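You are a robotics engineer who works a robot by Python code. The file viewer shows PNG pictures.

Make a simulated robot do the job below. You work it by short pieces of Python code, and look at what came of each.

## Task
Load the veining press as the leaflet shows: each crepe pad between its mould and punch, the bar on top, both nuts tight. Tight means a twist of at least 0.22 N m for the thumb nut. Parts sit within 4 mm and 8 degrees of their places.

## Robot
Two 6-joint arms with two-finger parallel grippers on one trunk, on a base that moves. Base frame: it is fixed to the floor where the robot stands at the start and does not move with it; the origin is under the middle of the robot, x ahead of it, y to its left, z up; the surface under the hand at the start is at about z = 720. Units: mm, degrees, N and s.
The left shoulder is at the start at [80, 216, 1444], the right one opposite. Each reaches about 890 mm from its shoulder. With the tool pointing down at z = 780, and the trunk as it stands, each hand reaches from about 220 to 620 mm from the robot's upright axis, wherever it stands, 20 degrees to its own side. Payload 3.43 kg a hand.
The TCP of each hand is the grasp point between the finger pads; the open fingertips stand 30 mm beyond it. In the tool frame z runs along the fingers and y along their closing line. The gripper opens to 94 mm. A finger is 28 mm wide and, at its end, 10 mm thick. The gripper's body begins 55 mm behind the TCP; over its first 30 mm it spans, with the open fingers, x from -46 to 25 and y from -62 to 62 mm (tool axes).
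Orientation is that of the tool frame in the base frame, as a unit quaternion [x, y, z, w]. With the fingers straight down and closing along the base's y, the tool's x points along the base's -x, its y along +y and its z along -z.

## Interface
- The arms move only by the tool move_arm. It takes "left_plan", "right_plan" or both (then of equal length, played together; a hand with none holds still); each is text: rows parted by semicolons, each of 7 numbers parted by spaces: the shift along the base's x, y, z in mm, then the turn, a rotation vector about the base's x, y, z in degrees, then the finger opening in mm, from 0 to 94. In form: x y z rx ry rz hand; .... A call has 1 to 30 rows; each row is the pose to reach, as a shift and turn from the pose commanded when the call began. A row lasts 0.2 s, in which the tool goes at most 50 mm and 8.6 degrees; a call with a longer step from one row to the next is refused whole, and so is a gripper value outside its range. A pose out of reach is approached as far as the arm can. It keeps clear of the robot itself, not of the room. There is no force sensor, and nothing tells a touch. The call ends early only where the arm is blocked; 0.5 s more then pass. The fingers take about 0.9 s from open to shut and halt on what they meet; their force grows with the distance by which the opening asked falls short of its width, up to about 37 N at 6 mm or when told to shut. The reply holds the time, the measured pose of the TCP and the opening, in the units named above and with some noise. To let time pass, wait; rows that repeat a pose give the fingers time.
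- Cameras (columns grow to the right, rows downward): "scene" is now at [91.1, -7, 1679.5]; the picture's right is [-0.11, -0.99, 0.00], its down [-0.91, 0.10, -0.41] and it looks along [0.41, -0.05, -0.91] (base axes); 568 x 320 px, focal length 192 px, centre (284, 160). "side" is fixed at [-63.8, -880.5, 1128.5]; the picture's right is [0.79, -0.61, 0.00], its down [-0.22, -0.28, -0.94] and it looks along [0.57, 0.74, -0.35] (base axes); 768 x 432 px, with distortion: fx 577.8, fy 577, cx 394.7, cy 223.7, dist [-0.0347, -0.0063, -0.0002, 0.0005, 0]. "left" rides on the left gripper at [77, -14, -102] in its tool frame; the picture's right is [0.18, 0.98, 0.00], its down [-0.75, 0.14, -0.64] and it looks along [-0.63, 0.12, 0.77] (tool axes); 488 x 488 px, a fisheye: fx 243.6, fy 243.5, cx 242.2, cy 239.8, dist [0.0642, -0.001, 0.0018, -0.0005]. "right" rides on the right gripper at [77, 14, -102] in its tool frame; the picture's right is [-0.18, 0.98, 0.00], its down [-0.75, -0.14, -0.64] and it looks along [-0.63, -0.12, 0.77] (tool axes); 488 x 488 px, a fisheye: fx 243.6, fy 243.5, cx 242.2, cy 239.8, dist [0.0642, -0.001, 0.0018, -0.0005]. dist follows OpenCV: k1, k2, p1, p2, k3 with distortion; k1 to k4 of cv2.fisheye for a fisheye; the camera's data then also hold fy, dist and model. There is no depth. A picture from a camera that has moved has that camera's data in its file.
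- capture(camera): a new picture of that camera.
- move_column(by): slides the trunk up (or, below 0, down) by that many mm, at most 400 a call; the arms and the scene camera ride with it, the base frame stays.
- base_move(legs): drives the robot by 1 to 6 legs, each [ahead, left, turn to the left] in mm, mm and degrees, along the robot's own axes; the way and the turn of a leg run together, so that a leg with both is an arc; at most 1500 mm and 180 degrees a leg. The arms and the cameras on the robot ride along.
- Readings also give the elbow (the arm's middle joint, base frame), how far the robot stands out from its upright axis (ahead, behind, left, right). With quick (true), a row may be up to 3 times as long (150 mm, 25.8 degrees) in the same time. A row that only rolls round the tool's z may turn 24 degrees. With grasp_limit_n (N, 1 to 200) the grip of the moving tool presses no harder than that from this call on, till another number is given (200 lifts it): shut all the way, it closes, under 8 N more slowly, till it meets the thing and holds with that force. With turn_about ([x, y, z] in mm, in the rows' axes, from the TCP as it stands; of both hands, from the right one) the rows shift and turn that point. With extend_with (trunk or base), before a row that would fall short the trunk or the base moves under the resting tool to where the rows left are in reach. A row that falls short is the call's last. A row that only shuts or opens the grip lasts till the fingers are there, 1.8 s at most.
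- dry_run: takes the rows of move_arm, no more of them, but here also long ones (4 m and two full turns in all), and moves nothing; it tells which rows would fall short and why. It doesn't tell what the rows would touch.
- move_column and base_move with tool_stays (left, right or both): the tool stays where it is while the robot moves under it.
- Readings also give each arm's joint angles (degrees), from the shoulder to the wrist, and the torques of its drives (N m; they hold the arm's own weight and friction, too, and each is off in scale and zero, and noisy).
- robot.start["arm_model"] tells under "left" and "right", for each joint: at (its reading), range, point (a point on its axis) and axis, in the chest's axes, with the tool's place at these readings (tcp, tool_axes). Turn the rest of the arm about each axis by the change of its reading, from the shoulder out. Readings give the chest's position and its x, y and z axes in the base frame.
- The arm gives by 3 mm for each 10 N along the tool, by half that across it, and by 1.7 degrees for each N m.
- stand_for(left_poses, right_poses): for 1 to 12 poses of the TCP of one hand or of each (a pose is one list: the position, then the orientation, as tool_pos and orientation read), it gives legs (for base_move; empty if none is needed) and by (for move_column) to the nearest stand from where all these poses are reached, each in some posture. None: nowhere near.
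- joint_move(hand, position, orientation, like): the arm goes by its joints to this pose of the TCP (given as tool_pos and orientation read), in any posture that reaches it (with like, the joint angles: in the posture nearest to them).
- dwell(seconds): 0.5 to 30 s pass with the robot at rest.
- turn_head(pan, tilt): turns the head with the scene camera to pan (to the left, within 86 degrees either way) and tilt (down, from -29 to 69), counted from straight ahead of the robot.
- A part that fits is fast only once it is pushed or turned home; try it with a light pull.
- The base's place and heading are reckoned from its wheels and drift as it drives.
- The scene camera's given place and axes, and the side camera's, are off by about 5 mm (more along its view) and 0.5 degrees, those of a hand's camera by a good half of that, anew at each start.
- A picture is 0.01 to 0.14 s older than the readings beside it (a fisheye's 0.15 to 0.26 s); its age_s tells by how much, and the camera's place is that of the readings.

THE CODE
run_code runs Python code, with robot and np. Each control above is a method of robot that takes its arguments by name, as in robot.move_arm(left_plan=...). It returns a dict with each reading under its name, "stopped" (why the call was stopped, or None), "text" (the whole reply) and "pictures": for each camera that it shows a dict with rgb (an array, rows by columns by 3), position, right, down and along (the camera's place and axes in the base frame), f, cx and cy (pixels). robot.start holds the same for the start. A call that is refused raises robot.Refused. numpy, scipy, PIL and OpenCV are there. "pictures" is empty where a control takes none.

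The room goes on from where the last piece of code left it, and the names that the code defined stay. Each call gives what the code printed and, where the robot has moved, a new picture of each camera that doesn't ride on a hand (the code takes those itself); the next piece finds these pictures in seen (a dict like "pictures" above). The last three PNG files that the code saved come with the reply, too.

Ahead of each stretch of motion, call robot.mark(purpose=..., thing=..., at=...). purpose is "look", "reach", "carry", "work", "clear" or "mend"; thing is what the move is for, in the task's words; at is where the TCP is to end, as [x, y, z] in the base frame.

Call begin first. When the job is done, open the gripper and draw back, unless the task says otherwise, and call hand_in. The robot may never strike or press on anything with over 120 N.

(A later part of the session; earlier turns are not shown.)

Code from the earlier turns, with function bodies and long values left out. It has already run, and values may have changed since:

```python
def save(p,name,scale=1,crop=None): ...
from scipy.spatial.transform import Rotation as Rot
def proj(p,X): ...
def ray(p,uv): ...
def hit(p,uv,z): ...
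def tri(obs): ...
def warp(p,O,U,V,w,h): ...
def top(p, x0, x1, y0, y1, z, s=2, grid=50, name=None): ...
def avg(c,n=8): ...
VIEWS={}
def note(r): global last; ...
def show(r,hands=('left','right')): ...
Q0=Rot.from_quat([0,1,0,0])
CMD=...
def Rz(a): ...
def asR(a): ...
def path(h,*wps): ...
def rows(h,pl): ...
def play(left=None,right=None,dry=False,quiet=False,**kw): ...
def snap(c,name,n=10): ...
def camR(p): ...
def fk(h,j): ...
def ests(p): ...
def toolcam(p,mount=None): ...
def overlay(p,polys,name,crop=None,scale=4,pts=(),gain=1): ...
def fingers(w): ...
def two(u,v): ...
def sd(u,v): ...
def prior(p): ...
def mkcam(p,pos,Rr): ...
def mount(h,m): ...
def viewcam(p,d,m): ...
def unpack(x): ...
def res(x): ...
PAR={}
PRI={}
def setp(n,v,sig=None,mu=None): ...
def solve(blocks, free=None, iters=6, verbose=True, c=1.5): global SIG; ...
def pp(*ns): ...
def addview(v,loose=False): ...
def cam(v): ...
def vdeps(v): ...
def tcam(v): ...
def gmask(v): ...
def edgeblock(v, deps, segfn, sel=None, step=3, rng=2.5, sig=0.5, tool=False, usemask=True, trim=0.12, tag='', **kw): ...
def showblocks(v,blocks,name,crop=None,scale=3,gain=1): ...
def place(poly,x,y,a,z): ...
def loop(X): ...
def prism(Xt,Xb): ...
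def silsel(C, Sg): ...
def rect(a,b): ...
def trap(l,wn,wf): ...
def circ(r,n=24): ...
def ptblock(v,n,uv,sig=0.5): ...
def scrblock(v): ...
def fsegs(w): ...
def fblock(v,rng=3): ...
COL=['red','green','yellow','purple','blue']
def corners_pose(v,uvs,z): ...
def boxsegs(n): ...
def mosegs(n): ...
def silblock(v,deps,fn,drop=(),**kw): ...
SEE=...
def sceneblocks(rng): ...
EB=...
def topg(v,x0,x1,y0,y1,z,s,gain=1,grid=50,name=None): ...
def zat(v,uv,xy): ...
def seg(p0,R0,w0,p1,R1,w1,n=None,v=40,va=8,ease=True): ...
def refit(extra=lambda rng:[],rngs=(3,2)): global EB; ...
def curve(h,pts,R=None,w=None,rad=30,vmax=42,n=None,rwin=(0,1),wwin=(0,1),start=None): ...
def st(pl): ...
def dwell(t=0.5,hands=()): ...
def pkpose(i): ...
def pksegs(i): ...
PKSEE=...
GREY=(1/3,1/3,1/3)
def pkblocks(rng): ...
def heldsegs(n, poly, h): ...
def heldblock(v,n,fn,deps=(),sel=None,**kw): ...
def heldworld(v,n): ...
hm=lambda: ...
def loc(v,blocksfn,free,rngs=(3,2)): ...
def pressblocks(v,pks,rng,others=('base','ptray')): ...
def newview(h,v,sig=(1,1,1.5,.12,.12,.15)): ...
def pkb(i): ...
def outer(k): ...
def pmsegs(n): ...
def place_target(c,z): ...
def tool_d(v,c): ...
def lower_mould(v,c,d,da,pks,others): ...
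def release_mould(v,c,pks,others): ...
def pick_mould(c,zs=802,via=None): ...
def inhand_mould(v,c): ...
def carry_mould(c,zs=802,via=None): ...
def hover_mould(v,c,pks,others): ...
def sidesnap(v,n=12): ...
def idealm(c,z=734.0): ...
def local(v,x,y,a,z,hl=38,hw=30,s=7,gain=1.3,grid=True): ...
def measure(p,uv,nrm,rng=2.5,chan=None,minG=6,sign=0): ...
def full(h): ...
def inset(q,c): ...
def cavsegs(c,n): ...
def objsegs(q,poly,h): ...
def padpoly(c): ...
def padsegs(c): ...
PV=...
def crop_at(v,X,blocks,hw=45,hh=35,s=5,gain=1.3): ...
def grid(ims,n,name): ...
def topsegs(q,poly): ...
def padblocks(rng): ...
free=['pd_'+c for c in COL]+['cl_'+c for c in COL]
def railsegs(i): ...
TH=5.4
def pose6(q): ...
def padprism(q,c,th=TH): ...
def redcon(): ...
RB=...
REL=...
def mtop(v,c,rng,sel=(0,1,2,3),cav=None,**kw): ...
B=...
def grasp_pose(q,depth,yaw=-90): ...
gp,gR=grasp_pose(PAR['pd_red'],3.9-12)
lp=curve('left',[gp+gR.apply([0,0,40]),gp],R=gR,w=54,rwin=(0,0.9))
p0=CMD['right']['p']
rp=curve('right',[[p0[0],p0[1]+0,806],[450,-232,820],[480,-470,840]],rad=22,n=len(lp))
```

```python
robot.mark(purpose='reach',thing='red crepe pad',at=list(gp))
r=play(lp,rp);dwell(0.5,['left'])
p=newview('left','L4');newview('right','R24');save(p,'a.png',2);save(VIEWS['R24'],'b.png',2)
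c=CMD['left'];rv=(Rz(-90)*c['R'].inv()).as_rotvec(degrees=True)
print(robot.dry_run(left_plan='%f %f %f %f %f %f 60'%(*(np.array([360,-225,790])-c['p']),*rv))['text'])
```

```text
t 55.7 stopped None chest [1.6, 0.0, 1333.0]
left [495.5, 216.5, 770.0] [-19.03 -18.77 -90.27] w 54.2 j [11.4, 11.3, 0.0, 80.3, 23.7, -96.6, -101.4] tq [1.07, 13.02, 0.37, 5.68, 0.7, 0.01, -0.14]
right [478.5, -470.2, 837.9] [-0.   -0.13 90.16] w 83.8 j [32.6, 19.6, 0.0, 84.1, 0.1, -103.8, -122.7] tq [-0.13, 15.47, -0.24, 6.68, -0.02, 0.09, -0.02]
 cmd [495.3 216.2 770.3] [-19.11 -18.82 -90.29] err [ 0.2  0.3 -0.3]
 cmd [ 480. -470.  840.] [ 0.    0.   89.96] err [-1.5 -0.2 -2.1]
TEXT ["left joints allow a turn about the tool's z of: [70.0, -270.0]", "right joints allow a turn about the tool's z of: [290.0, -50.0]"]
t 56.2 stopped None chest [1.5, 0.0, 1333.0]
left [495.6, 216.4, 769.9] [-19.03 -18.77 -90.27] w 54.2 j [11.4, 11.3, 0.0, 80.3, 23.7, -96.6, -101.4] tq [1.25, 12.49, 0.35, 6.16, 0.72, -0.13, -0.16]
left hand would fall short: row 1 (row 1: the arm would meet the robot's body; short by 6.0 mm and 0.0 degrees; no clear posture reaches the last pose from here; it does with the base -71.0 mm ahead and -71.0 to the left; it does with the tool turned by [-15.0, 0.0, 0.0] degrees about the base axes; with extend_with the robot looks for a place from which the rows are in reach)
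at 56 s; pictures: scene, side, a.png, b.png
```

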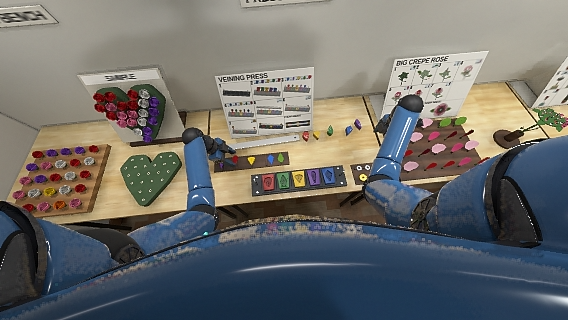

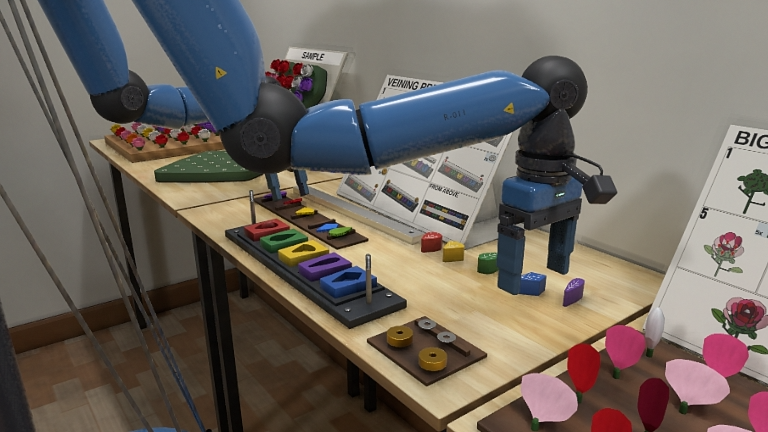

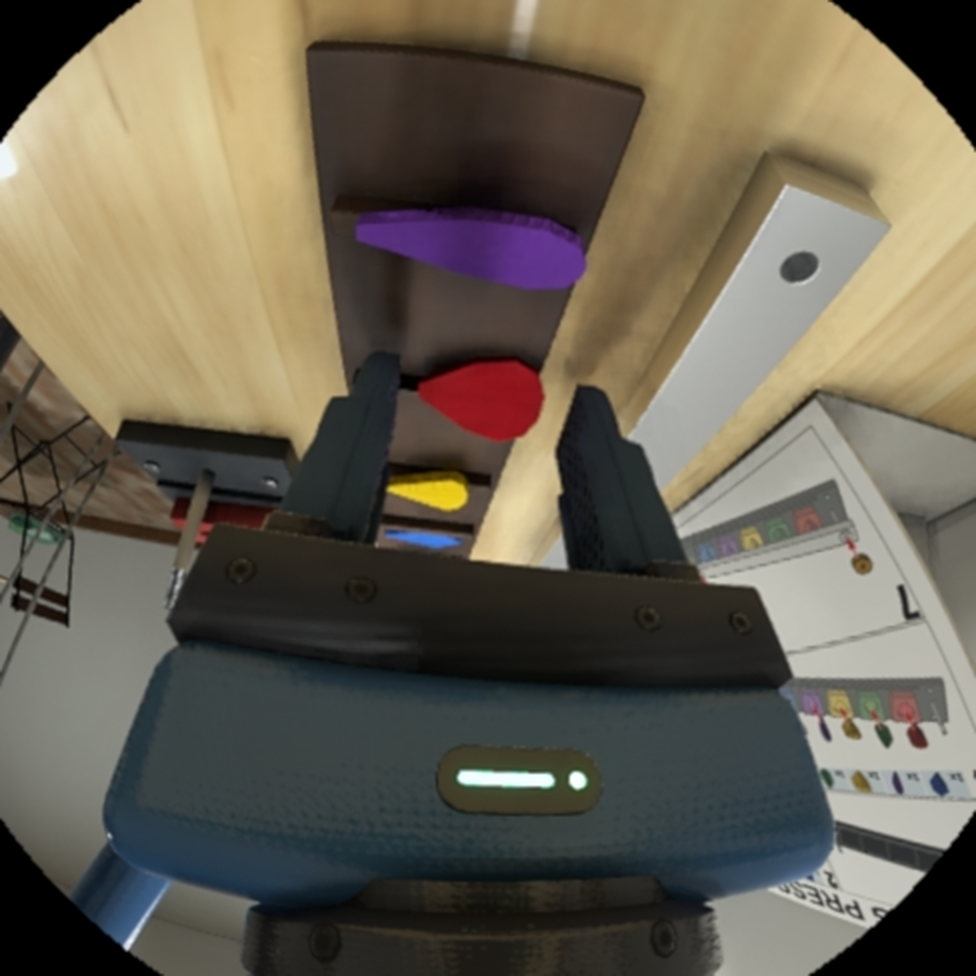

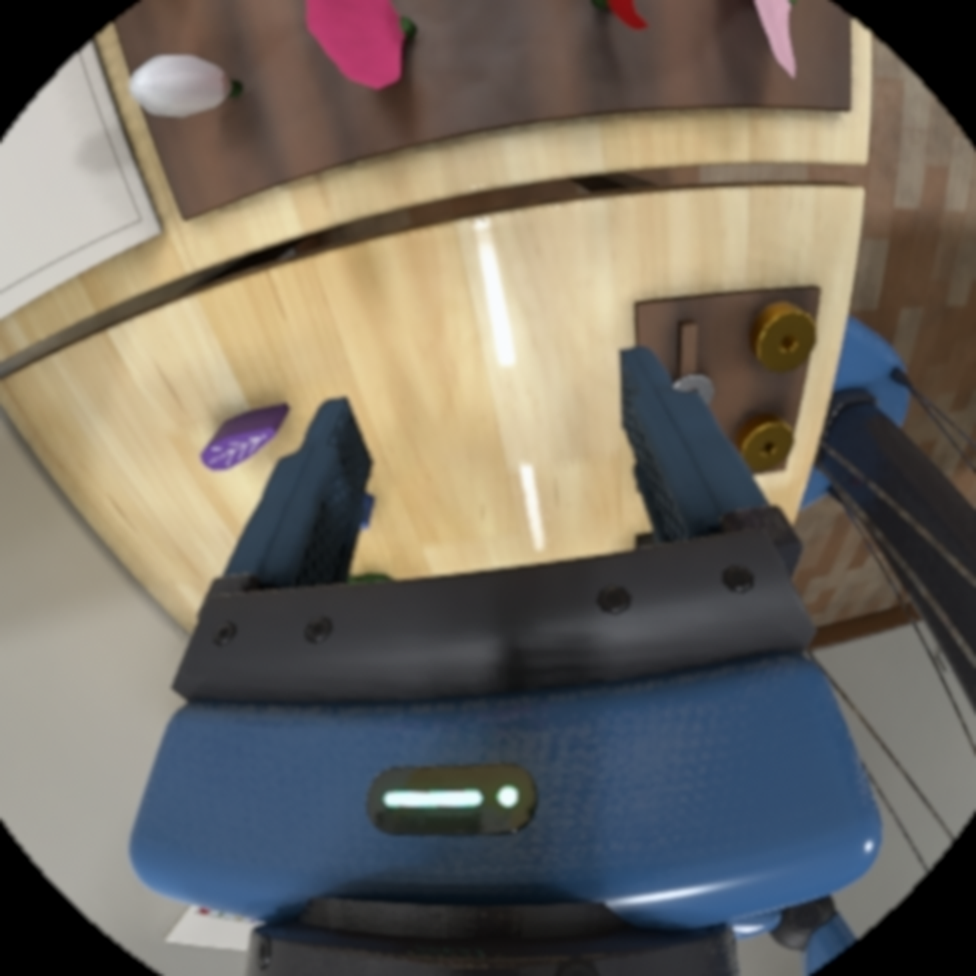

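```python
SEE['L4']='ptray bar base';PRI['v_L4']=(np.zeros(6),np.array([.6,.6,.6,.08,.08,.1]))
PV={'red':['L0','L1','L2','L3','L4'],'purple':['L0','L1','L2','L3','L4'],'yellow':['L0','L1','L2','L3','L4'],'green':['L0','L1','L2','L3','R5','R6','R7','R9'],'blue':['L0','L1','L2','L3','R5','R6','R7']}
def backsel(C,Sg,margin=0.05):
    n=len(Sg)//3;e=Sg[:n,1]-Sg[:n,0];up=Sg[0,0]-Sg[n,0];nr=np.cross(e,up);nr/=np.linalg.norm(nr,axis=1,keepdims=True)
    d=C-Sg[:n,0];d/=np.linalg.norm(d,axis=1,keepdims=True);f=(d*nr).sum(1)
    return [i for i in range(n) if f[i]<margin],[i for i in range(n) if f[i]>=margin]
def padblock(v,c,rng,allsides=None):
    fn=lambda:padprism(PAR['pd_'+c],c);back,front=backsel(cam(v)['position'],fn())
    if allsides is None: allsides=c!='red'
    return edgeblock(v,['pd_'+c,'cl_'+c],fn,sel=back+(front if allsides else []),rng=rng,step=1.5,minG=3,trim=.15,tag=c)
def padblocks(rng): return [padblock(v,c,rng) for c in PV for v in PV[c]]+[(['pd_red'],lambda:redcon()*.5,{})]
loc('L4',lambda rng:pressblocks('L4',{},rng,('ptray','base')),['v_L4'],(4,2));pp('v_L4')
PAR['cl_red'][0]=1.3;PRI['cl_red']=(np.array([1.3]),np.array([.1]))
refit(lambda rng:pkblocks(rng)+padblocks(rng),(2,1.5,1.5))
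pp('m_left','m_right','zt','ptray','bar','v_L4',*['pd_'+c for c in COL],*['cl_'+c for c in COL]);print(redcon()*.15)
print(cam('L4')['T'][0],CMD['left']['p'])
a=showblocks('L4',EB,'a.png',(140,10,450,280),4,1.6)
```

```text
v_L4 [-0.26  0.   -0.83  0.09 -0.14  0.09] +- [0.09 0.1  0.16 0.07 0.07 0.05]
m_left [ 3.05 -0.12 -2.05 -0.2  -0.05  0.09] +- [0.27 0.15 0.36 0.04 0.06 0.05]
m_right [ 2.07  0.17  0.17 -0.01  0.15  0.24] +- [0.23 0.13 0.36 0.04 0.04 0.05]
zt [718.61] +- [0.33]
ptray [479.88 121.75   0.01  70.36 361.53   4.93] +- [0.27 0.26 0.05 0.1  0.34 0.15]
bar [573.03  87.7    2.54  31.4  420.22  15.69] +- [0.34 0.33 0.05 0.1  0.72 0.37]
v_L4 [ 0.03  0.73 -1.01  0.08 -0.01  0.1 ] +- [0.31 0.43 0.23 0.07 0.06 0.06]
pd_red [494.87 200.38 735.99  -0.39 -27.11  -0.29] +- [0.31 0.34 0.33 0.52 0.99 0.33]
pd_green [479.64 -19.07 737.2   -0.04   0.07  -0.09] +- [0.22 0.21 0.33 0.15 0.29 0.19]
pd_yellow [479.66 121.09 737.14   0.24   0.49  -0.17] +- [0.27 0.26 0.33 0.31 0.3  0.36]
pd_purple [485.39 262.87 736.78  -2.29  -6.97  -0.31] +- [0.34 0.34 0.32 0.13 0.38 0.18]
pd_blue [479.44  28.64 729.05   4.02   0.05  -0.19] +- [0.23 0.22 0.33 0.15 0.31 0.24]
cl_red [1.33] +- [0.07]
cl_green [1.33] +- [0.03]
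cl_yellow [1.33] +- [0.04]
cl_purple [0.86] +- [0.04]
cl_blue [1.47] +- [0.03]
[ 0.51 -1.33]
[495.85 216.93 769.08] [495.29 216.23 770.29]
at 56 s; pictures: a.png
```

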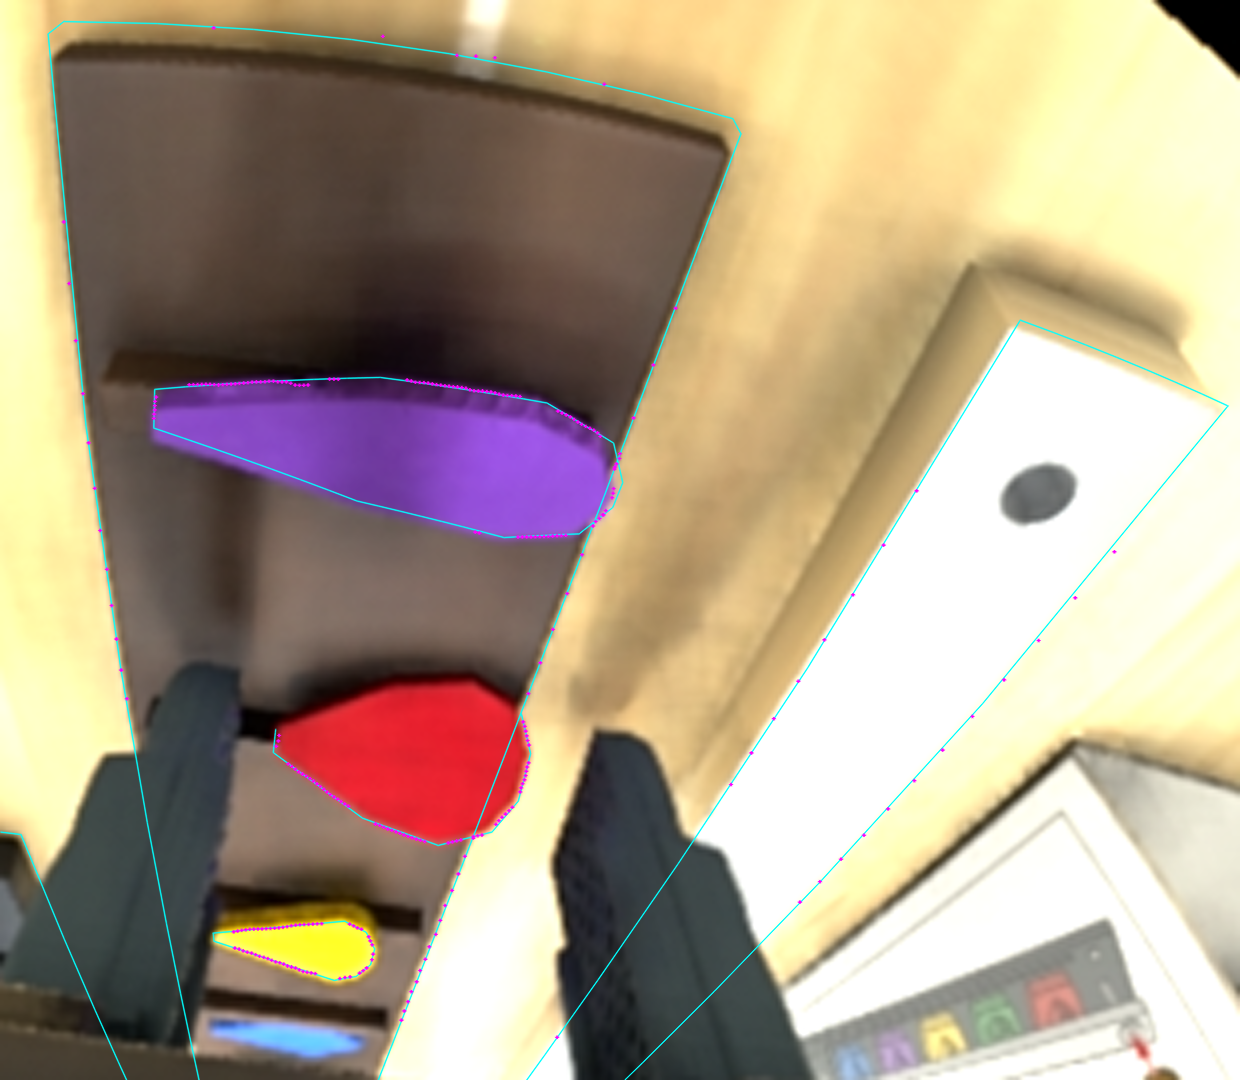

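```python
setp('pd_purple',[485.2,262.6,737.0,-2,0,0],[5,5,5,9,3,1]);setp('pd_red',[494.9,200.7,735.3,-2,-24,0],[5,5,5,9,20,.5])
for c in COL: setp('cl_'+c,[1.3],.15)
sv=PRI['v_L4'];PRI['v_L4']=(np.zeros(6),np.array([3,3,3,.1,.1,.1]));PAR['v_L4'][:]=[0,3,0,0,0,0]
B=loc('L4',lambda rng:pressblocks('L4',{},rng,('ptray',)),['v_L4'],(4,3,2));pp('v_L4')
def padblock(v,c,rng,allsides=None):
    fn=lambda:padprism(PAR['pd_'+c],c);back,front=backsel(cam(v)['position'],fn());n=len(back)+len(front)
    if c=='red': sel=back+[i+n for i in front] if v=='L4' else back
    elif v=='L4' and c=='purple': sel=back
    else: sel=back+front
    return edgeblock(v,['pd_'+c,'cl_'+c],fn,sel=sel,rng=rng,step=1.5,minG=3,trim=.15,tag=c)
PRI['v_L4']=(np.zeros(6),np.array([.8,.8,.8,.08,.08,.1]))
refit(lambda rng:pkblocks(rng)+padblocks(rng),(3,2,1.5))
pp('m_left','m_right','fing','zt','base','ptray','bar',*['v_L%d'%i for i in range(5)],*['pd_'+c for c in COL],*['cl_'+c for c in COL]);print(redcon()*.15)
print(cam('L4')['T'][0],CMD['left']['p'])
a=showblocks('L4',EB,'a.png',(140,10,450,280),4,1.6);a=showblocks('L3',EB,'b.png',(100,10,400,250),4,1.3)
```

```text
v_L4 [ 0.02  2.93 -0.72 -0.03 -0.02  0.05] +- [0.11 0.08 0.19 0.09 0.1  0.05]
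m_left [ 3.49 -0.04 -2.32 -0.15 -0.18  0.09] +- [0.28 0.15 0.35 0.04 0.06 0.05]
m_right [ 2.27  0.22 -0.13 -0.    0.13  0.25] +- [0.23 0.14 0.34 0.04 0.04 0.05]
fing [13.84 30.18  0.49] +- [0.13 0.27 0.13]
zt [719.06] +- [0.32]
base [359.67 -89.27  -0.06  99.68 430.24  12.73] +- [0.21 0.21 0.04 0.1  0.32 0.13]
ptray [479.83 121.1    0.01  70.14 360.47   5.2 ] +- [0.28 0.28 0.05 0.1  0.33 0.15]
bar [573.05  87.33   2.57  31.41 420.15  15.56] +- [0.31 0.32 0.05 0.09 0.46 0.25]
v_L0 [-0.66  0.14 -0.3  -0.01 -0.01 -0.04] +- [0.33 0.28 0.24 0.04 0.05 0.04]
v_L1 [-0.22  0.26 -0.96 -0.03  0.    0.01] +- [0.27 0.24 0.22 0.04 0.05 0.04]
v_L2 [ 0.78 -2.95 -0.16 -0.08 -0.16 -0.02] +- [0.37 0.29 0.24 0.05 0.11 0.04]
v_L3 [-0.33 -1.9   0.31 -0.09  0.    0.01] +- [0.35 0.33 0.28 0.06 0.08 0.05]
v_L4 [ 0.04  1.36 -0.89 -0.02  0.02  0.05] +- [0.33 0.49 0.23 0.07 0.06 0.05]
pd_red [495.13 198.88 736.52  -4.02 -19.4    0.15] +- [0.33 0.35 0.29 0.45 0.76 0.34]
pd_green [479.6  -19.24 737.75  -0.01   0.05  -0.18] +- [0.23 0.22 0.32 0.15 0.29 0.19]
pd_yellow [479.62 120.76 737.51   0.21   0.19  -0.14] +- [0.28 0.27 0.32 0.31 0.31 0.37]
pd_purple [485.16 262.1  737.38  -1.81  -0.63   0.11] +- [0.37 0.37 0.32 0.15 0.82 0.2 ]
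pd_blue [479.4   28.42 729.6    4.     0.05  -0.26] +- [0.25 0.24 0.32 0.15 0.31 0.23]
cl_red [1.55] +- [0.08]
cl_green [1.34] +- [0.03]
cl_yellow [1.34] +- [0.03]
cl_purple [1.33] +- [0.06]
cl_blue [1.48] +- [0.03]
[ 2.18 -0.15]
[495.86 217.56 769.2 ] [495.29 216.23 770.29]
at 56 s; pictures: a.png, b.png
```

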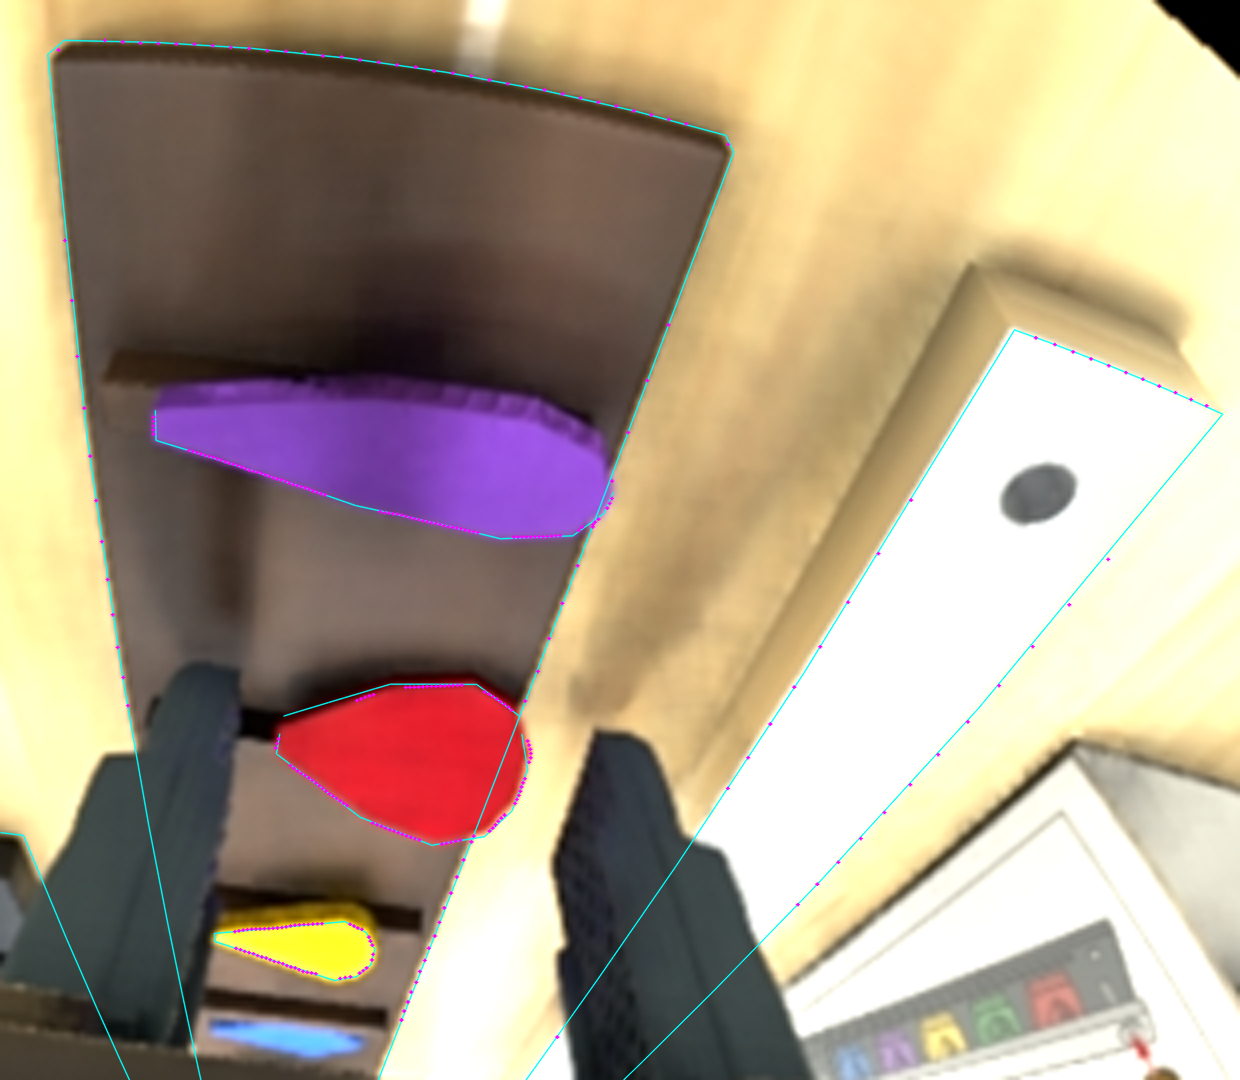

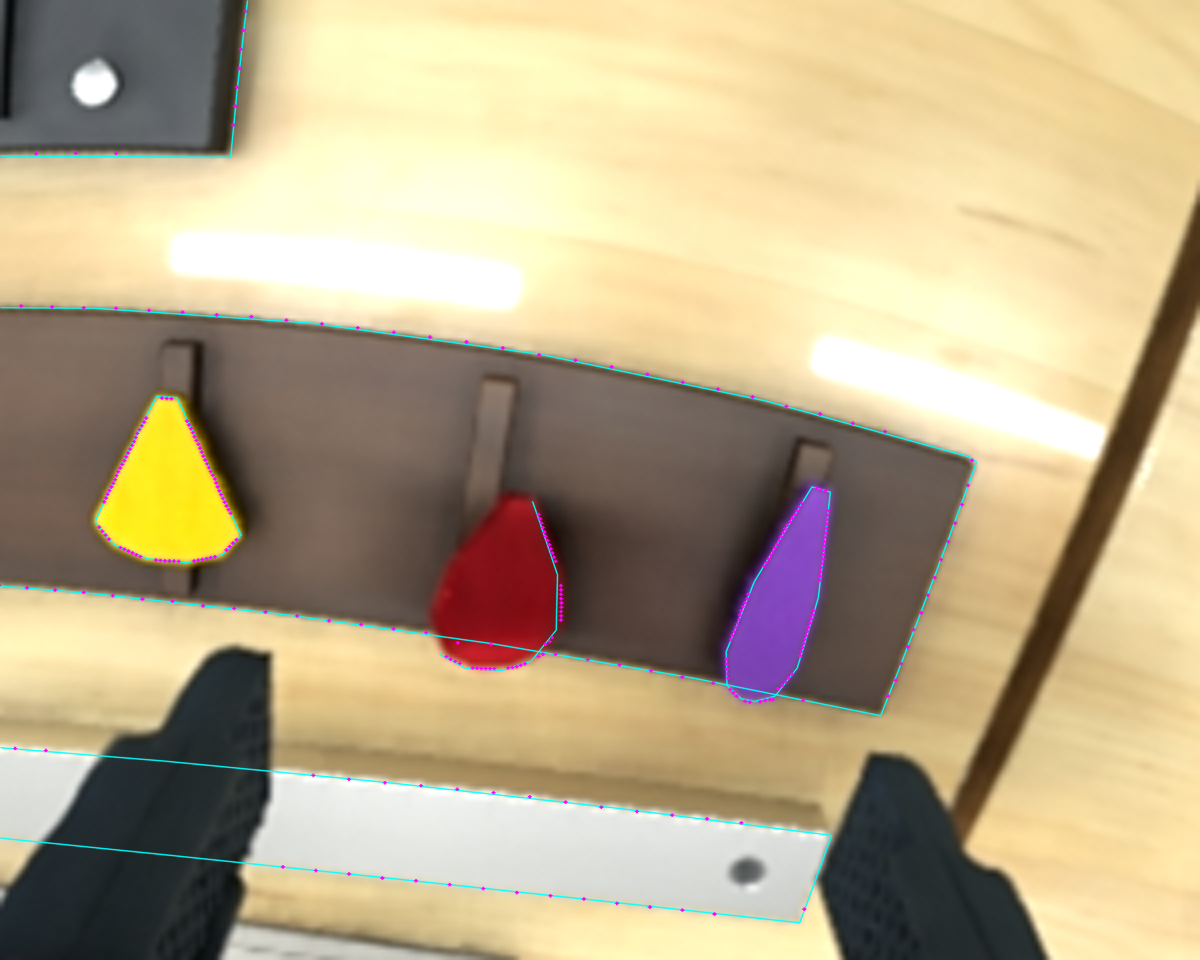

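```python
TH=5.2
def padprism(q,c,th=None):
    Ro=pose6(q);poly=padpoly(c);return prism(Ro.apply(place(poly,0,0,0,0))+q[:3],Ro.apply(place(poly,0,0,0,-TH))+q[:3])
def redcon():
    q=PAR['pd_red'];S_=padprism(q,'red');n=len(S_)//3;zt=PAR['zt'][0]+PAR['ptray'][5];nn=pose6(q).apply([0,0,1])
    return np.array([S_[n:2*n,0,2].min()-zt,(np.array([495,PAR['ptray'][1]+70+3.3,zt+8])-q[:3])@nn+TH])/0.15
for con in(0,1):
    setp('pd_red',[495.0,200,735.6,-2,-24,0],[5,5,5,9,20,.5]);setp('cl_red',[1.2],.5)
    GAM=1.0
    B=loc(None,lambda rng:[silblock(v,['pd_red','cl_red'],lambda:padprism(PAR['pd_red'],'red'),rng=rng,step=1.5,minG=4,chan=(1,-1,0),trim=.15) for v in['L0','L1','L2','L3','D','L4']]+([(['pd_red'],redcon,{})] if con else []),['pd_red','cl_red'],(2,1.5,1.5));pp('pd_red','cl_red');print(redcon()*.15)
GAM=2.2
RB=[(None,None,dict(v=v,m=[],segfn=lambda:padprism(PAR['pd_red'],'red'),sel=range(10),tool=False)) for v in('L4','L3')]
grid([crop_at(v,PAR['pd_red'][:3],b,42,32,7,2) for b in (B+RB,[]) for v in('L3','L4')],2,'a.png')
gp,gR=grasp_pose(PAR['pd_red'],3.7);pos,Rt=cam('L4')['T'];print(gp,gR.as_rotvec(degrees=True),Rt.inv().apply(gp-pos),(Rt*Q0.inv()).as_rotvec(degrees=True))
```

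```text
pd_red [494.95 199.69 736.63  -1.78 -22.27   0.43] +- [0.06 0.04 0.05 0.3  0.34 0.26]
cl_red [1.9] +- [0.03]
[ 1.82 -0.84]
pd_red [494.93 199.7  736.59  -1.95 -22.33   0.38] +- [0.06 0.04 0.05 0.31 0.34 0.26]
cl_red [1.88] +- [0.03]
[ 1.78 -0.82]
[495.1  209.7  760.92] [-17.6  -17.61 -90.67] [-3.8  -0.56 10.78] [-19.17 -18.87 -90.2 ]
at 56 s; pictures: a.png
```

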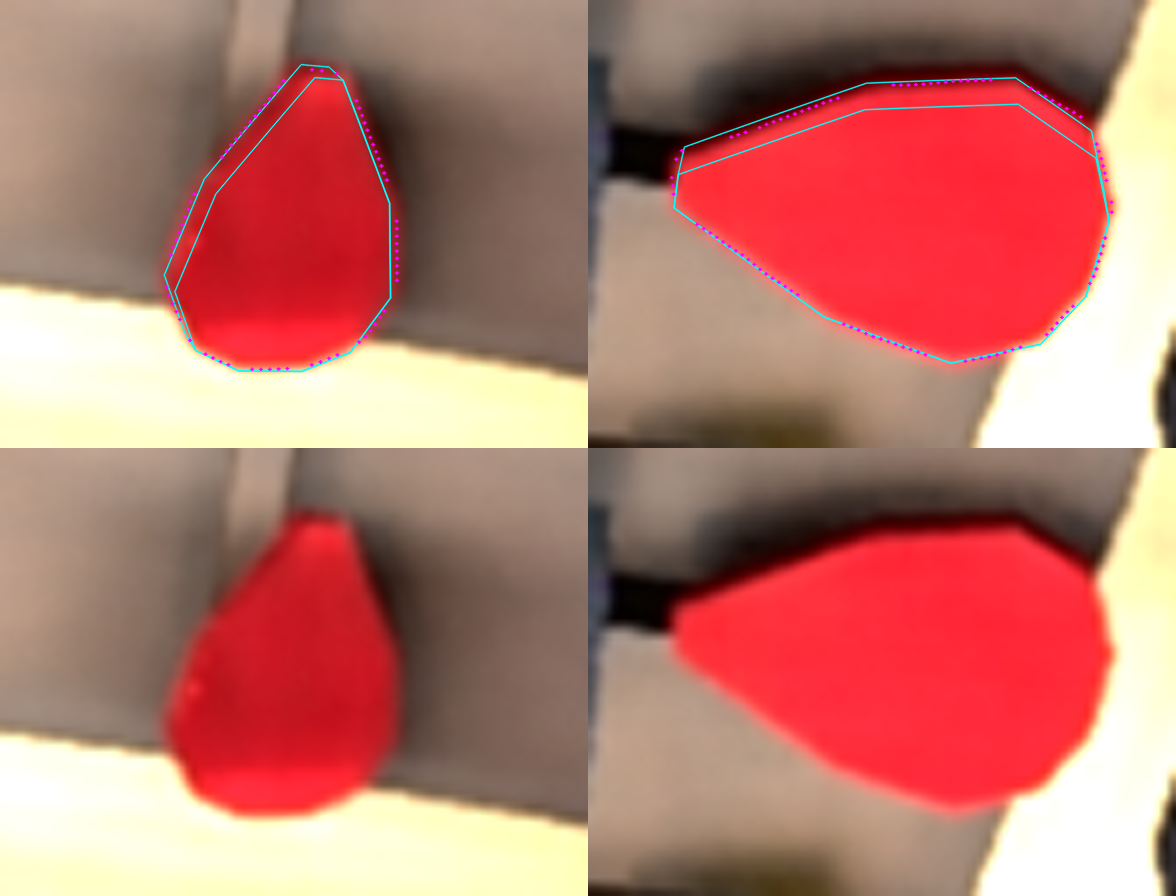

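```python
for con in(0,1):
    setp('pd_red',[495.0,200.3,735.4,-2,-24,0],[5,5,5,9,20,.5]);setp('cl_red',[1.2],.5)
    GAM=1.0
    B=loc(None,lambda rng:[silblock(v,['pd_red','cl_red'],lambda:padprism(PAR['pd_red'],'red'),rng=rng,step=1.5,minG=4,chan=(1,-1,0),trim=.15) for v in['L0','L1','L2','L3','D']]+[edgeblock('L4',['pd_red','cl_red'],lambda:padprism(PAR['pd_red'],'red'),sel=range(10),rng=rng,step=1.5,minG=4,chan=(1,-1,0),trim=.15)]+([(['pd_red'],redcon,{})] if con else []),['pd_red','cl_red'],(3,2,1.5,1.5));pp('pd_red','cl_red');print(redcon()*.15)
GAM=2.2
grid([crop_at(v,PAR['pd_red'][:3],b,42,32,7,2) for b in (B+RB,) for v in('L3','L4')],2,'a.png')
gp,gR=grasp_pose(PAR['pd_red'],3.7);pos,Rt=cam('L4')['T'];print(gp,gR.as_rotvec(degrees=True),Rt.inv().apply(gp-pos),(Rt*Q0.inv()).as_rotvec(degrees=True))
```

```text
pd_red [494.79 200.28 735.65  -1.33 -26.19   0.62] +- [0.05 0.04 0.05 0.28 0.28 0.24]
cl_red [1.35] +- [0.03]
[-0.27 -0.43]
pd_red [494.78 200.27 735.66  -1.37 -26.04   0.57] +- [0.05 0.04 0.05 0.28 0.27 0.23]
cl_red [1.35] +- [0.03]
[-0.22 -0.42]
[495.03 211.82 759.28] [-20.69 -20.29 -89.65] [-1.2  -0.69 11.4 ] [-19.17 -18.87 -90.2 ]
at 56 s; pictures: a.png
```

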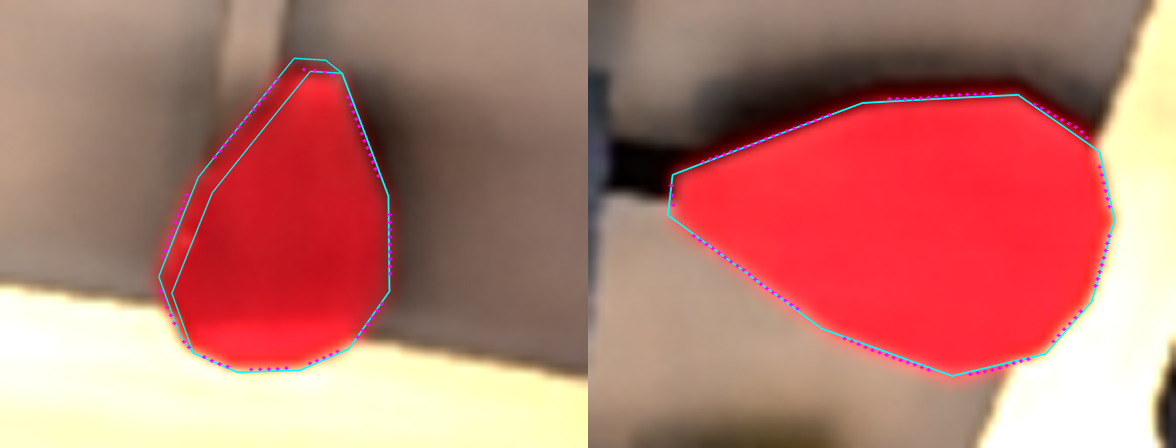

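```python
def corrected(h,v,p,Rw,rotgain=0.5):
    pos,Rt=cam(v)['T'];V_=VIEWS[v];eR=(Rt*Q0.inv())*V_['cR'].inv()
    return np.array(p)-(pos-V_['cp']),Rot.from_rotvec(-rotgain*eR.as_rotvec())*Rw
q=PAR['pd_red'].copy();q[4]=-25.6;q[5]=0.2
gp,gR=grasp_pose(q,3.6);t,Rn=corrected('left','L4',gp,gR)
robot.mark(purpose='reach',thing='red crepe pad',at=list(t))
pl=path('left',dict(p=t,R=Rn,w=50,n=4),dict(n=1),dict(w=0,n=1),dict(n=2))
r=play(left=pl,grasp_limit_n=10)
p=newview('left','L5')
B=loc('L5',lambda rng:pressblocks('L5',{},rng,('ptray',))+[padblock('L5','purple',rng,),padblock('L5','yellow',rng)],['v_L5'],(4,3,2));pp('v_L5');pos,Rt=cam('L5')['T'];print(pos,gp,Rt.inv().apply(gp-pos))
a=showblocks('L5',B,'a.png',(140,10,450,280),4,1.6)
```

```text
t 58.8 stopped None chest [1.4, 0.2, 1333.0]
left [495.1, 210.9, 760.7] [-20.06 -20.18 -89.99] w 41.5 j [11.3, 11.0, 0.0, 78.5, 25.0, -94.6, -102.0] tq [0.55, 11.57, 0.39, 5.76, 0.89, -0.21, -0.16]
 cmd [494.3 210.4 760.6] [-20.03 -20.2  -89.75] err [0.8 0.5 0.1]
TEXT ["left joints allow a turn about the tool's z of: [70.0, -270.0]"]
v_L5 [ 0.09  1.59 -0.94 -0.03  0.18  0.07] +- [0.06 0.04 0.05 0.03 0.08 0.04]
[494.83 212.12 759.46] [494.87 211.68 759.46] [-0.4   0.05  0.18]
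at 59 s; pictures: scene, side, a.png
```

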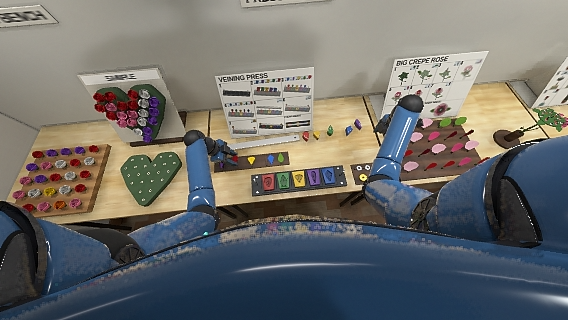

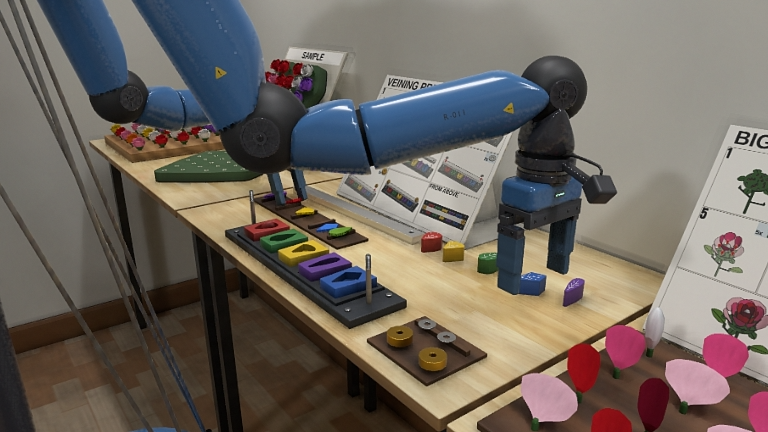

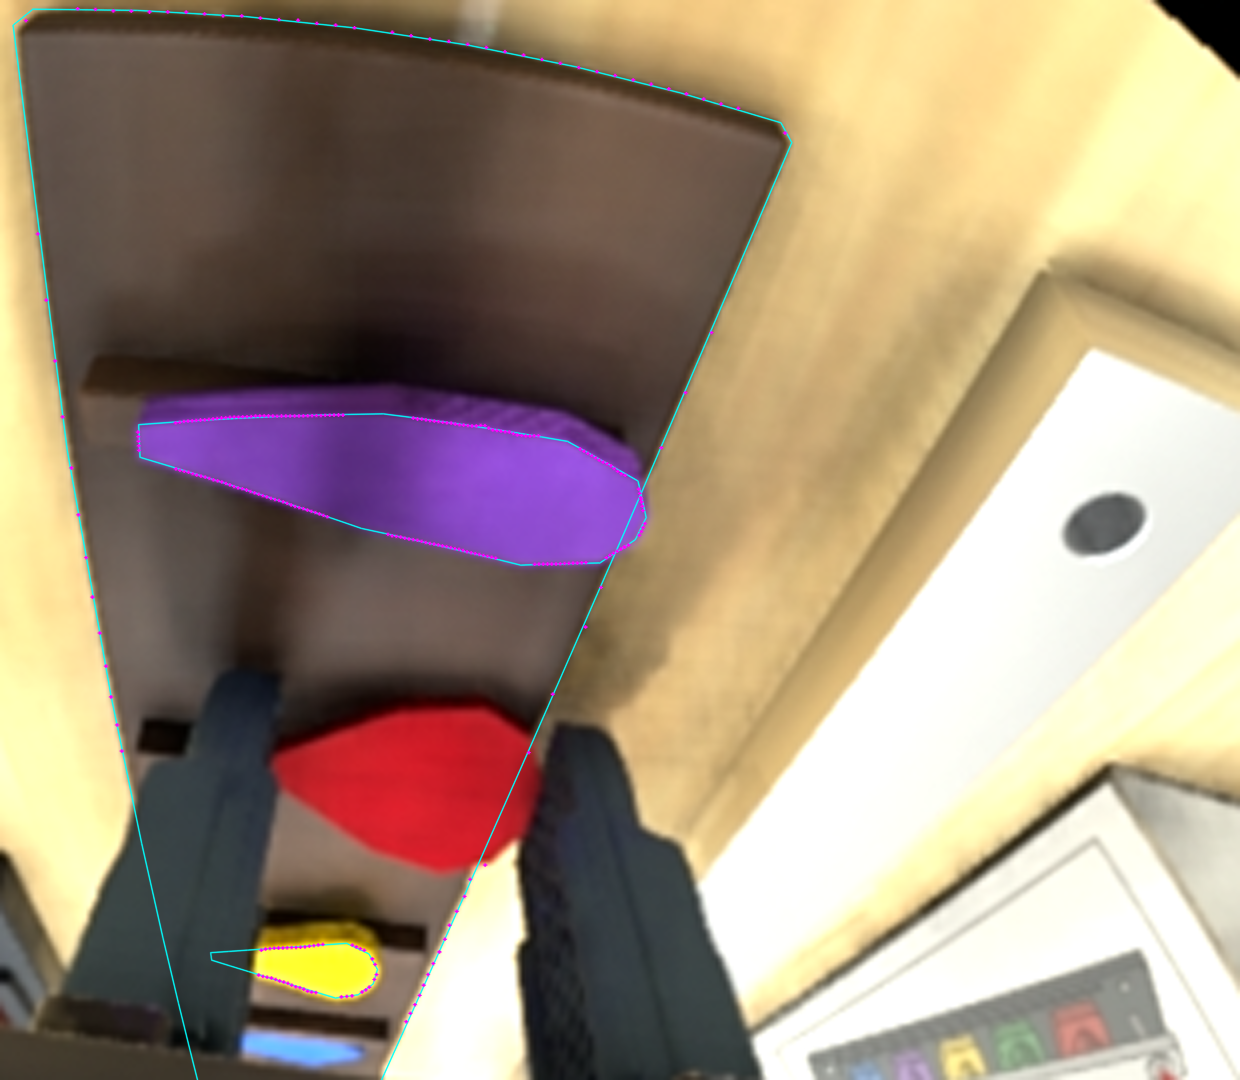

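```python
def hpose(q): return Rot.from_rotvec([q[4],q[5],0],degrees=True)*Q0.inv()*Rz(q[3])
def hpad(c):
    q=PAR['h'];Ro=hpose(q);poly=padpoly(c);return prism(Ro.apply(place(poly,0,0,0,0))+q[:3],Ro.apply(place(poly,0,0,0,-TH))+q[:3])
def inhand_pad(v,c,yaw0,**kw):
    pos,Rt=cam(v)['T'];q=PAR['pd_'+c];x=Rt.inv().apply(q[:3]-pos)
    rv=(Rt.inv()*pose6(q)*(Q0.inv()*Rz(yaw0)).inv()).as_rotvec(degrees=True);print('expected',x,rv)
    setp('h',[x[0],x[1],x[2],yaw0,0,rv[1]],[2,1,.1,3,.3,.3]);n=len(padpoly(c))
    B=loc(v,lambda rng:[heldblock(v,'h',lambda:hpad(c),['cl_'+c],sel=range(n),rng=rng,step=1.5,minG=3,trim=.15,usemask=False,**kw)],['h'],(3,2,1.5));pp('h');return B
setp('cl_red',[1.35],.1)
B=inhand_pad('L5','red',90)
MT=753.0
for c in COL: PAR['pm_'+c][3]=MT-PAR['ms'][3];PRI['pm_'+c]=(PAR['pm_'+c].copy(),np.array([2,2,2,1e-4]))
for c,(v,pks,oth) in REL.items():
    loc(v,lambda rng:pressblocks(v,pks,rng,oth),['v_'+v],(2,2));loc(v,lambda rng:mtop(v,c,rng,sel=(1,2,3),usemask=False),['pm_'+c],(3,2,2));pp('pm_'+c)
def target_for(c,ztop):
    m=PAR['pm_'+c];q=PAR['h'];Rw=Rz(m[2]-q[3]);Rt=Rw*Q0
    return np.array([m[0],m[1],ztop])-Rt.apply(q[:3]),Rw
t,Rw=target_for('red',MT+TH+6);print(t,Rw.as_rotvec(degrees=True))
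p0=CMD['left']['p'];robot.mark(purpose='carry',thing='red crepe pad',at=list(t-[0,0,7]))
pl=curve('left',[p0+[0,8,45],[432,62,808],[t[0]+12,t[1],803],t],R=Rw,rad=22,rwin=(0.08,0.6),vmax=32)
print(np.array([p[0] for p in pl]))
r=play(left=pl);dwell(0.5,['left'])
p=newview('left','L6');sidesnap('D6')
grid([crop_at('L5',cam('L5')['T'][0]+[0,-12,-26],B,60,45,6,1.6)],1,'a.png');save(p,'b.png',2)
```

```text
expected [-0.41  0.14 26.58] [ 0.15 -0.49 -0.12]
h [-1.1  -0.27 26.6  90.74  0.17 -0.85] +- [0.07 0.07 0.1  0.38 0.28 0.24]
pm_red [359.99  47.4   -0.21 733.8 ] +- [0.05 0.04 0.18 0.  ]
pm_green [359.78 -20.78   0.06 733.8 ] +- [0.05 0.04 0.15 0.  ]
pm_yellow [359.73 -90.31  -0.19 733.8 ] +- [0.04 0.04 0.19 0.  ]
pm_purple [ 360.12 -158.22   -0.51  733.8 ] +- [0.06 0.04 0.14 0.  ]
pm_blue [ 359.39 -224.92   -0.17  733.8 ] +- [0.05 0.04 0.17 0.  ]
[360.27  48.5  790.8 ] [  0.     0.   -90.95]
[[494.3  211.62 767.67]
 [494.23 214.81 786.68]
 [485.92 197.19 805.23]
 [474.74 169.27 806.32]
 [463.6  141.29 806.76]
 [452.45 113.32 807.2 ]
 [441.3   85.34 807.64]
 [422.41  62.81 807.04]
 [394.03  53.42 804.82]
 [371.76  49.15 799.8 ]
 [362.43  48.5  792.99]
 [360.27  48.5  790.8 ]]
t 61.5 stopped None chest [1.5, -0.1, 1333.0]
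left [360.0, 47.9, 791.3] [  0.13   0.26 -90.81] w 41.5 j [-31.1, -4.5, 0.0, 106.0, -0.1, -101.7, -59.7] tq [1.64, 7.99, 0.36, 5.95, 0.32, -0.07, -0.2]
 cmd [360.3  48.5 790.8] [ -0.    -0.   -90.95] err [-0.3 -0.6  0.5]
TEXT ["left joints allow a turn about the tool's z of: [110.0, -230.0]"]
t 62.0 stopped None chest [1.5, -0.1, 1333.0]
left [360.2, 48.0, 791.4] [  0.13   0.38 -90.81] w 41.5 j [-31.1, -4.4, 0.0, 106.0, -0.1, -101.8, -59.8] tq [1.4, 8.15, 0.42, 6.23, 0.21, -0.04, -0.17]
at 62 s; pictures: scene, side, a.png, b.png
```

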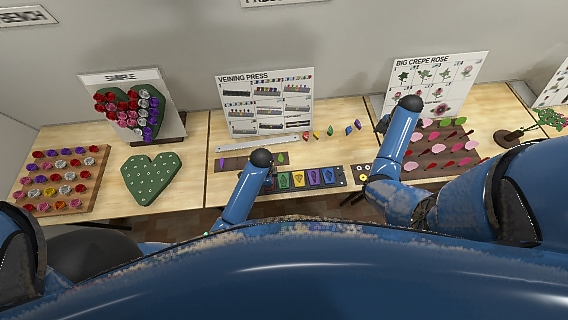

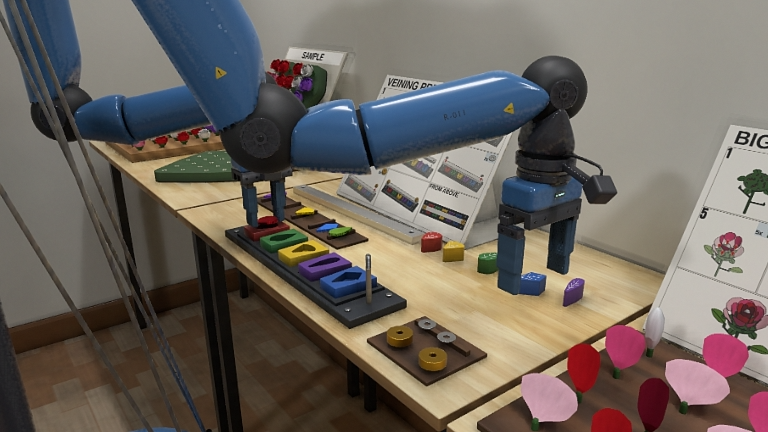

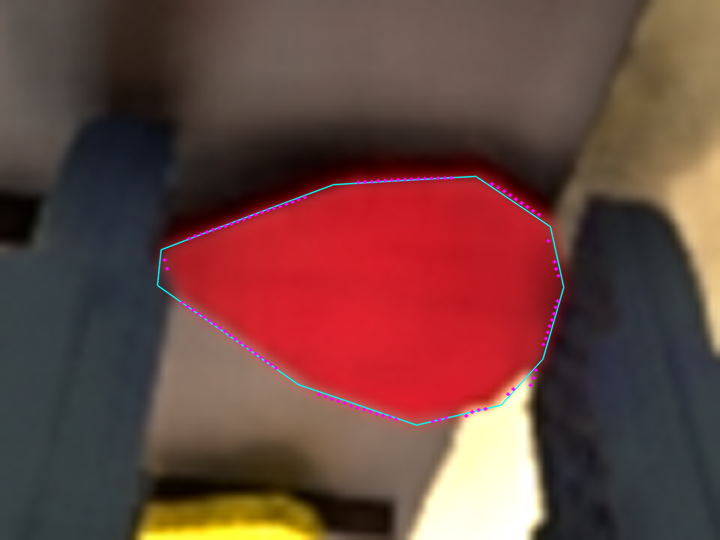

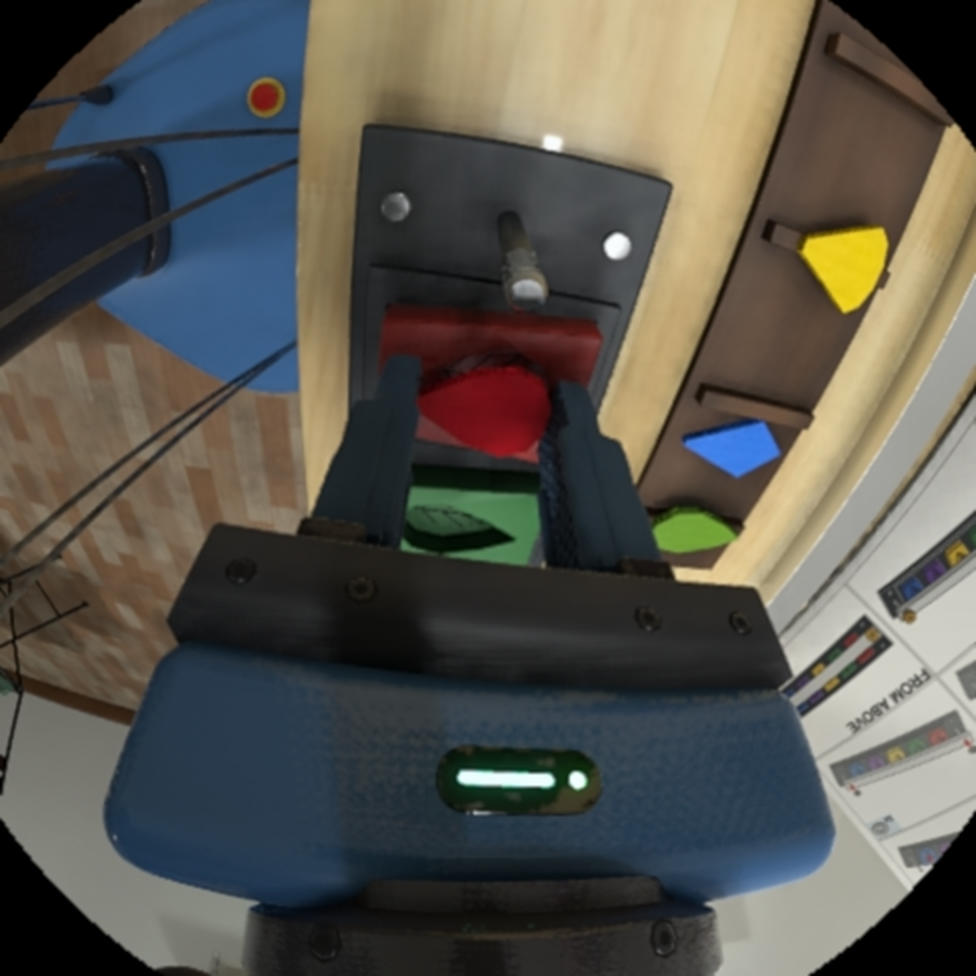

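```python
setp('mt',[753],2)
def pmsegs(n):
    x,y,a=PAR[n][:3];l,wn,wf,h=PAR['ms'];z=PAR['mt'][0];q=trap(l,wn,wf);return prism(place(q,x,y,a,z),place(q,x,y,a,z-15))
def pcav(c):
    q=PAR['pm_'+c];return loop(place(full(PAR['cv_'+c]),q[0],q[1],q[2],PAR['mt'][0]))
def mtop(v,c,rng,sel=(0,1,2,3),cav=None,**kw):
    n='pm_'+c;B=[edgeblock(v,[n,'mt'],lambda:pmsegs(n),sel=sel,rng=rng,minG=4,step=2.5,tag=c,**kw)] if len(sel) else []
    if cav is None or len(cav): B+=[edgeblock(v,[n,'mt'],lambda:pcav(c),sel=cav,rng=rng,step=2,chan=GREY,sign=-1,minG=3,trim=.15,tag=c,**kw)]
    return B
PRI['v_L6']=(np.zeros(6),np.array([.8,.8,.8,.08,.08,.1]));SEE['L6']='base ptray';SEE['L5']='ptray bar';PV['yellow']+=['L6'];PV['blue']+=['L6'];PV['purple']+=['L5'];PV.pop('red',None)
def padblocks(rng): return [padblock(v,c,rng) for c in PV for v in PV[c]]
loc('L6',lambda rng:pressblocks('L6',{},rng,('ptray','base')),['v_L6'],(4,3,2));pp('v_L6')
for v in('R15','R19','R23'): SEE[v]='base'
PKSEE.update({'R15':{3:[0,1,2,3]},'R19':{4:[0,1,2,3]}})
MV=[('R7','red',(),None),('R11','green',(),None),('R15','yellow',(),None),('R19','purple',(),None),('R23','blue',(),None),('L6','green',(),None),('L6','red',(),[6,7])]
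def mblocks(rng): return [b for v,c,sel,cav in MV for b in mtop(v,c,rng,sel,cav)]
refit(lambda rng:pkblocks(rng)+padblocks(rng)+mblocks(rng),(2.5,2,1.5))
pp('m_left','m_right','zt','base','mt','v_L6',*['pm_'+c for c in COL],*['pd_'+c for c in PV])
hb=heldblock('L6','h',lambda:hpad('red'),sel=range(10),rng=2,step=1.5,minG=3,trim=.15,usemask=False)
mb=mtop('L6','red',1.5,cav=[],usemask=False)
a=showblocks('L6',EB+[hb]+mb,'a.png',(165,120,325,290),7,1.7);a=overlay(cam('L6'),[],'b.png',(165,120,325,290),7,gain=1.7)
def held_err(v,c):
    pos,Rt=cam(v)['T'];q=PAR['h'];w=pos+Rt.apply(q[:3]);rv=(Rt*hpose(q)).as_rotvec(degrees=True);m=PAR['pm_'+c]
    return np.array([m[0]-w[0],m[1]-w[1],PAR['mt'][0]-w[2]]),m[2]-rv[2],rv[:2]
print(cam('L6')['T'][0],held_err('L6','red'))
```

```text
v_L6 [-0.08 -0.37 -0.29 -0.03 -0.01  0.02] +- [0.13 0.11 0.21 0.07 0.07 0.06]
m_left [ 3.88 -0.04 -3.   -0.15 -0.23  0.12] +- [0.25 0.14 0.43 0.04 0.05 0.05]
m_right [ 2.64  0.23 -0.82 -0.01  0.09  0.24] +- [0.22 0.13 0.42 0.04 0.04 0.04]
zt [719.74] +- [0.42]
base [359.6  -89.23  -0.07  99.79 430.76  12.72] +- [0.19 0.18 0.04 0.1  0.28 0.13]
mt [753.08] +- [0.44]
v_L6 [-0.21 -0.23 -0.51 -0.06 -0.12 -0.05] +- [0.24 0.32 0.26 0.07 0.06 0.05]
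pm_red [360.06  48.06  -0.63 733.8 ] +- [0.23 0.22 0.35 0.  ]
pm_green [359.82 -20.21   0.06 733.8 ] +- [0.22 0.2  0.22 0.  ]
pm_yellow [359.79 -89.54  -0.2  733.8 ] +- [0.21 0.21 0.36 0.  ]
pm_purple [ 360.15 -157.72   -0.45  733.8 ] +- [0.22 0.22 0.2  0.  ]
pm_blue [ 359.44 -224.52   -0.06  733.8 ] +- [0.24 0.26 0.27 0.  ]
pd_purple [485.24 262.36 738.19  -1.91  -0.36  -0.05] +- [0.32 0.32 0.43 0.13 0.27 0.15]
pd_yellow [479.73 121.03 738.26   0.12   0.2   -0.09] +- [0.25 0.23 0.43 0.26 0.27 0.29]
pd_green [479.67 -19.12 738.39  -0.03   0.04  -0.18] +- [0.21 0.2  0.43 0.15 0.29 0.19]
pd_blue [479.51  28.62 730.19   3.98   0.08  -0.28] +- [0.22 0.2  0.43 0.15 0.27 0.21]
[360.36  47.74 790.68] (array([  0.  ,   1.36, -11.  ]), np.float64(-0.4759538040202618), array([-0.73,  0.21]))
at 62 s; pictures: a.png, b.png
```

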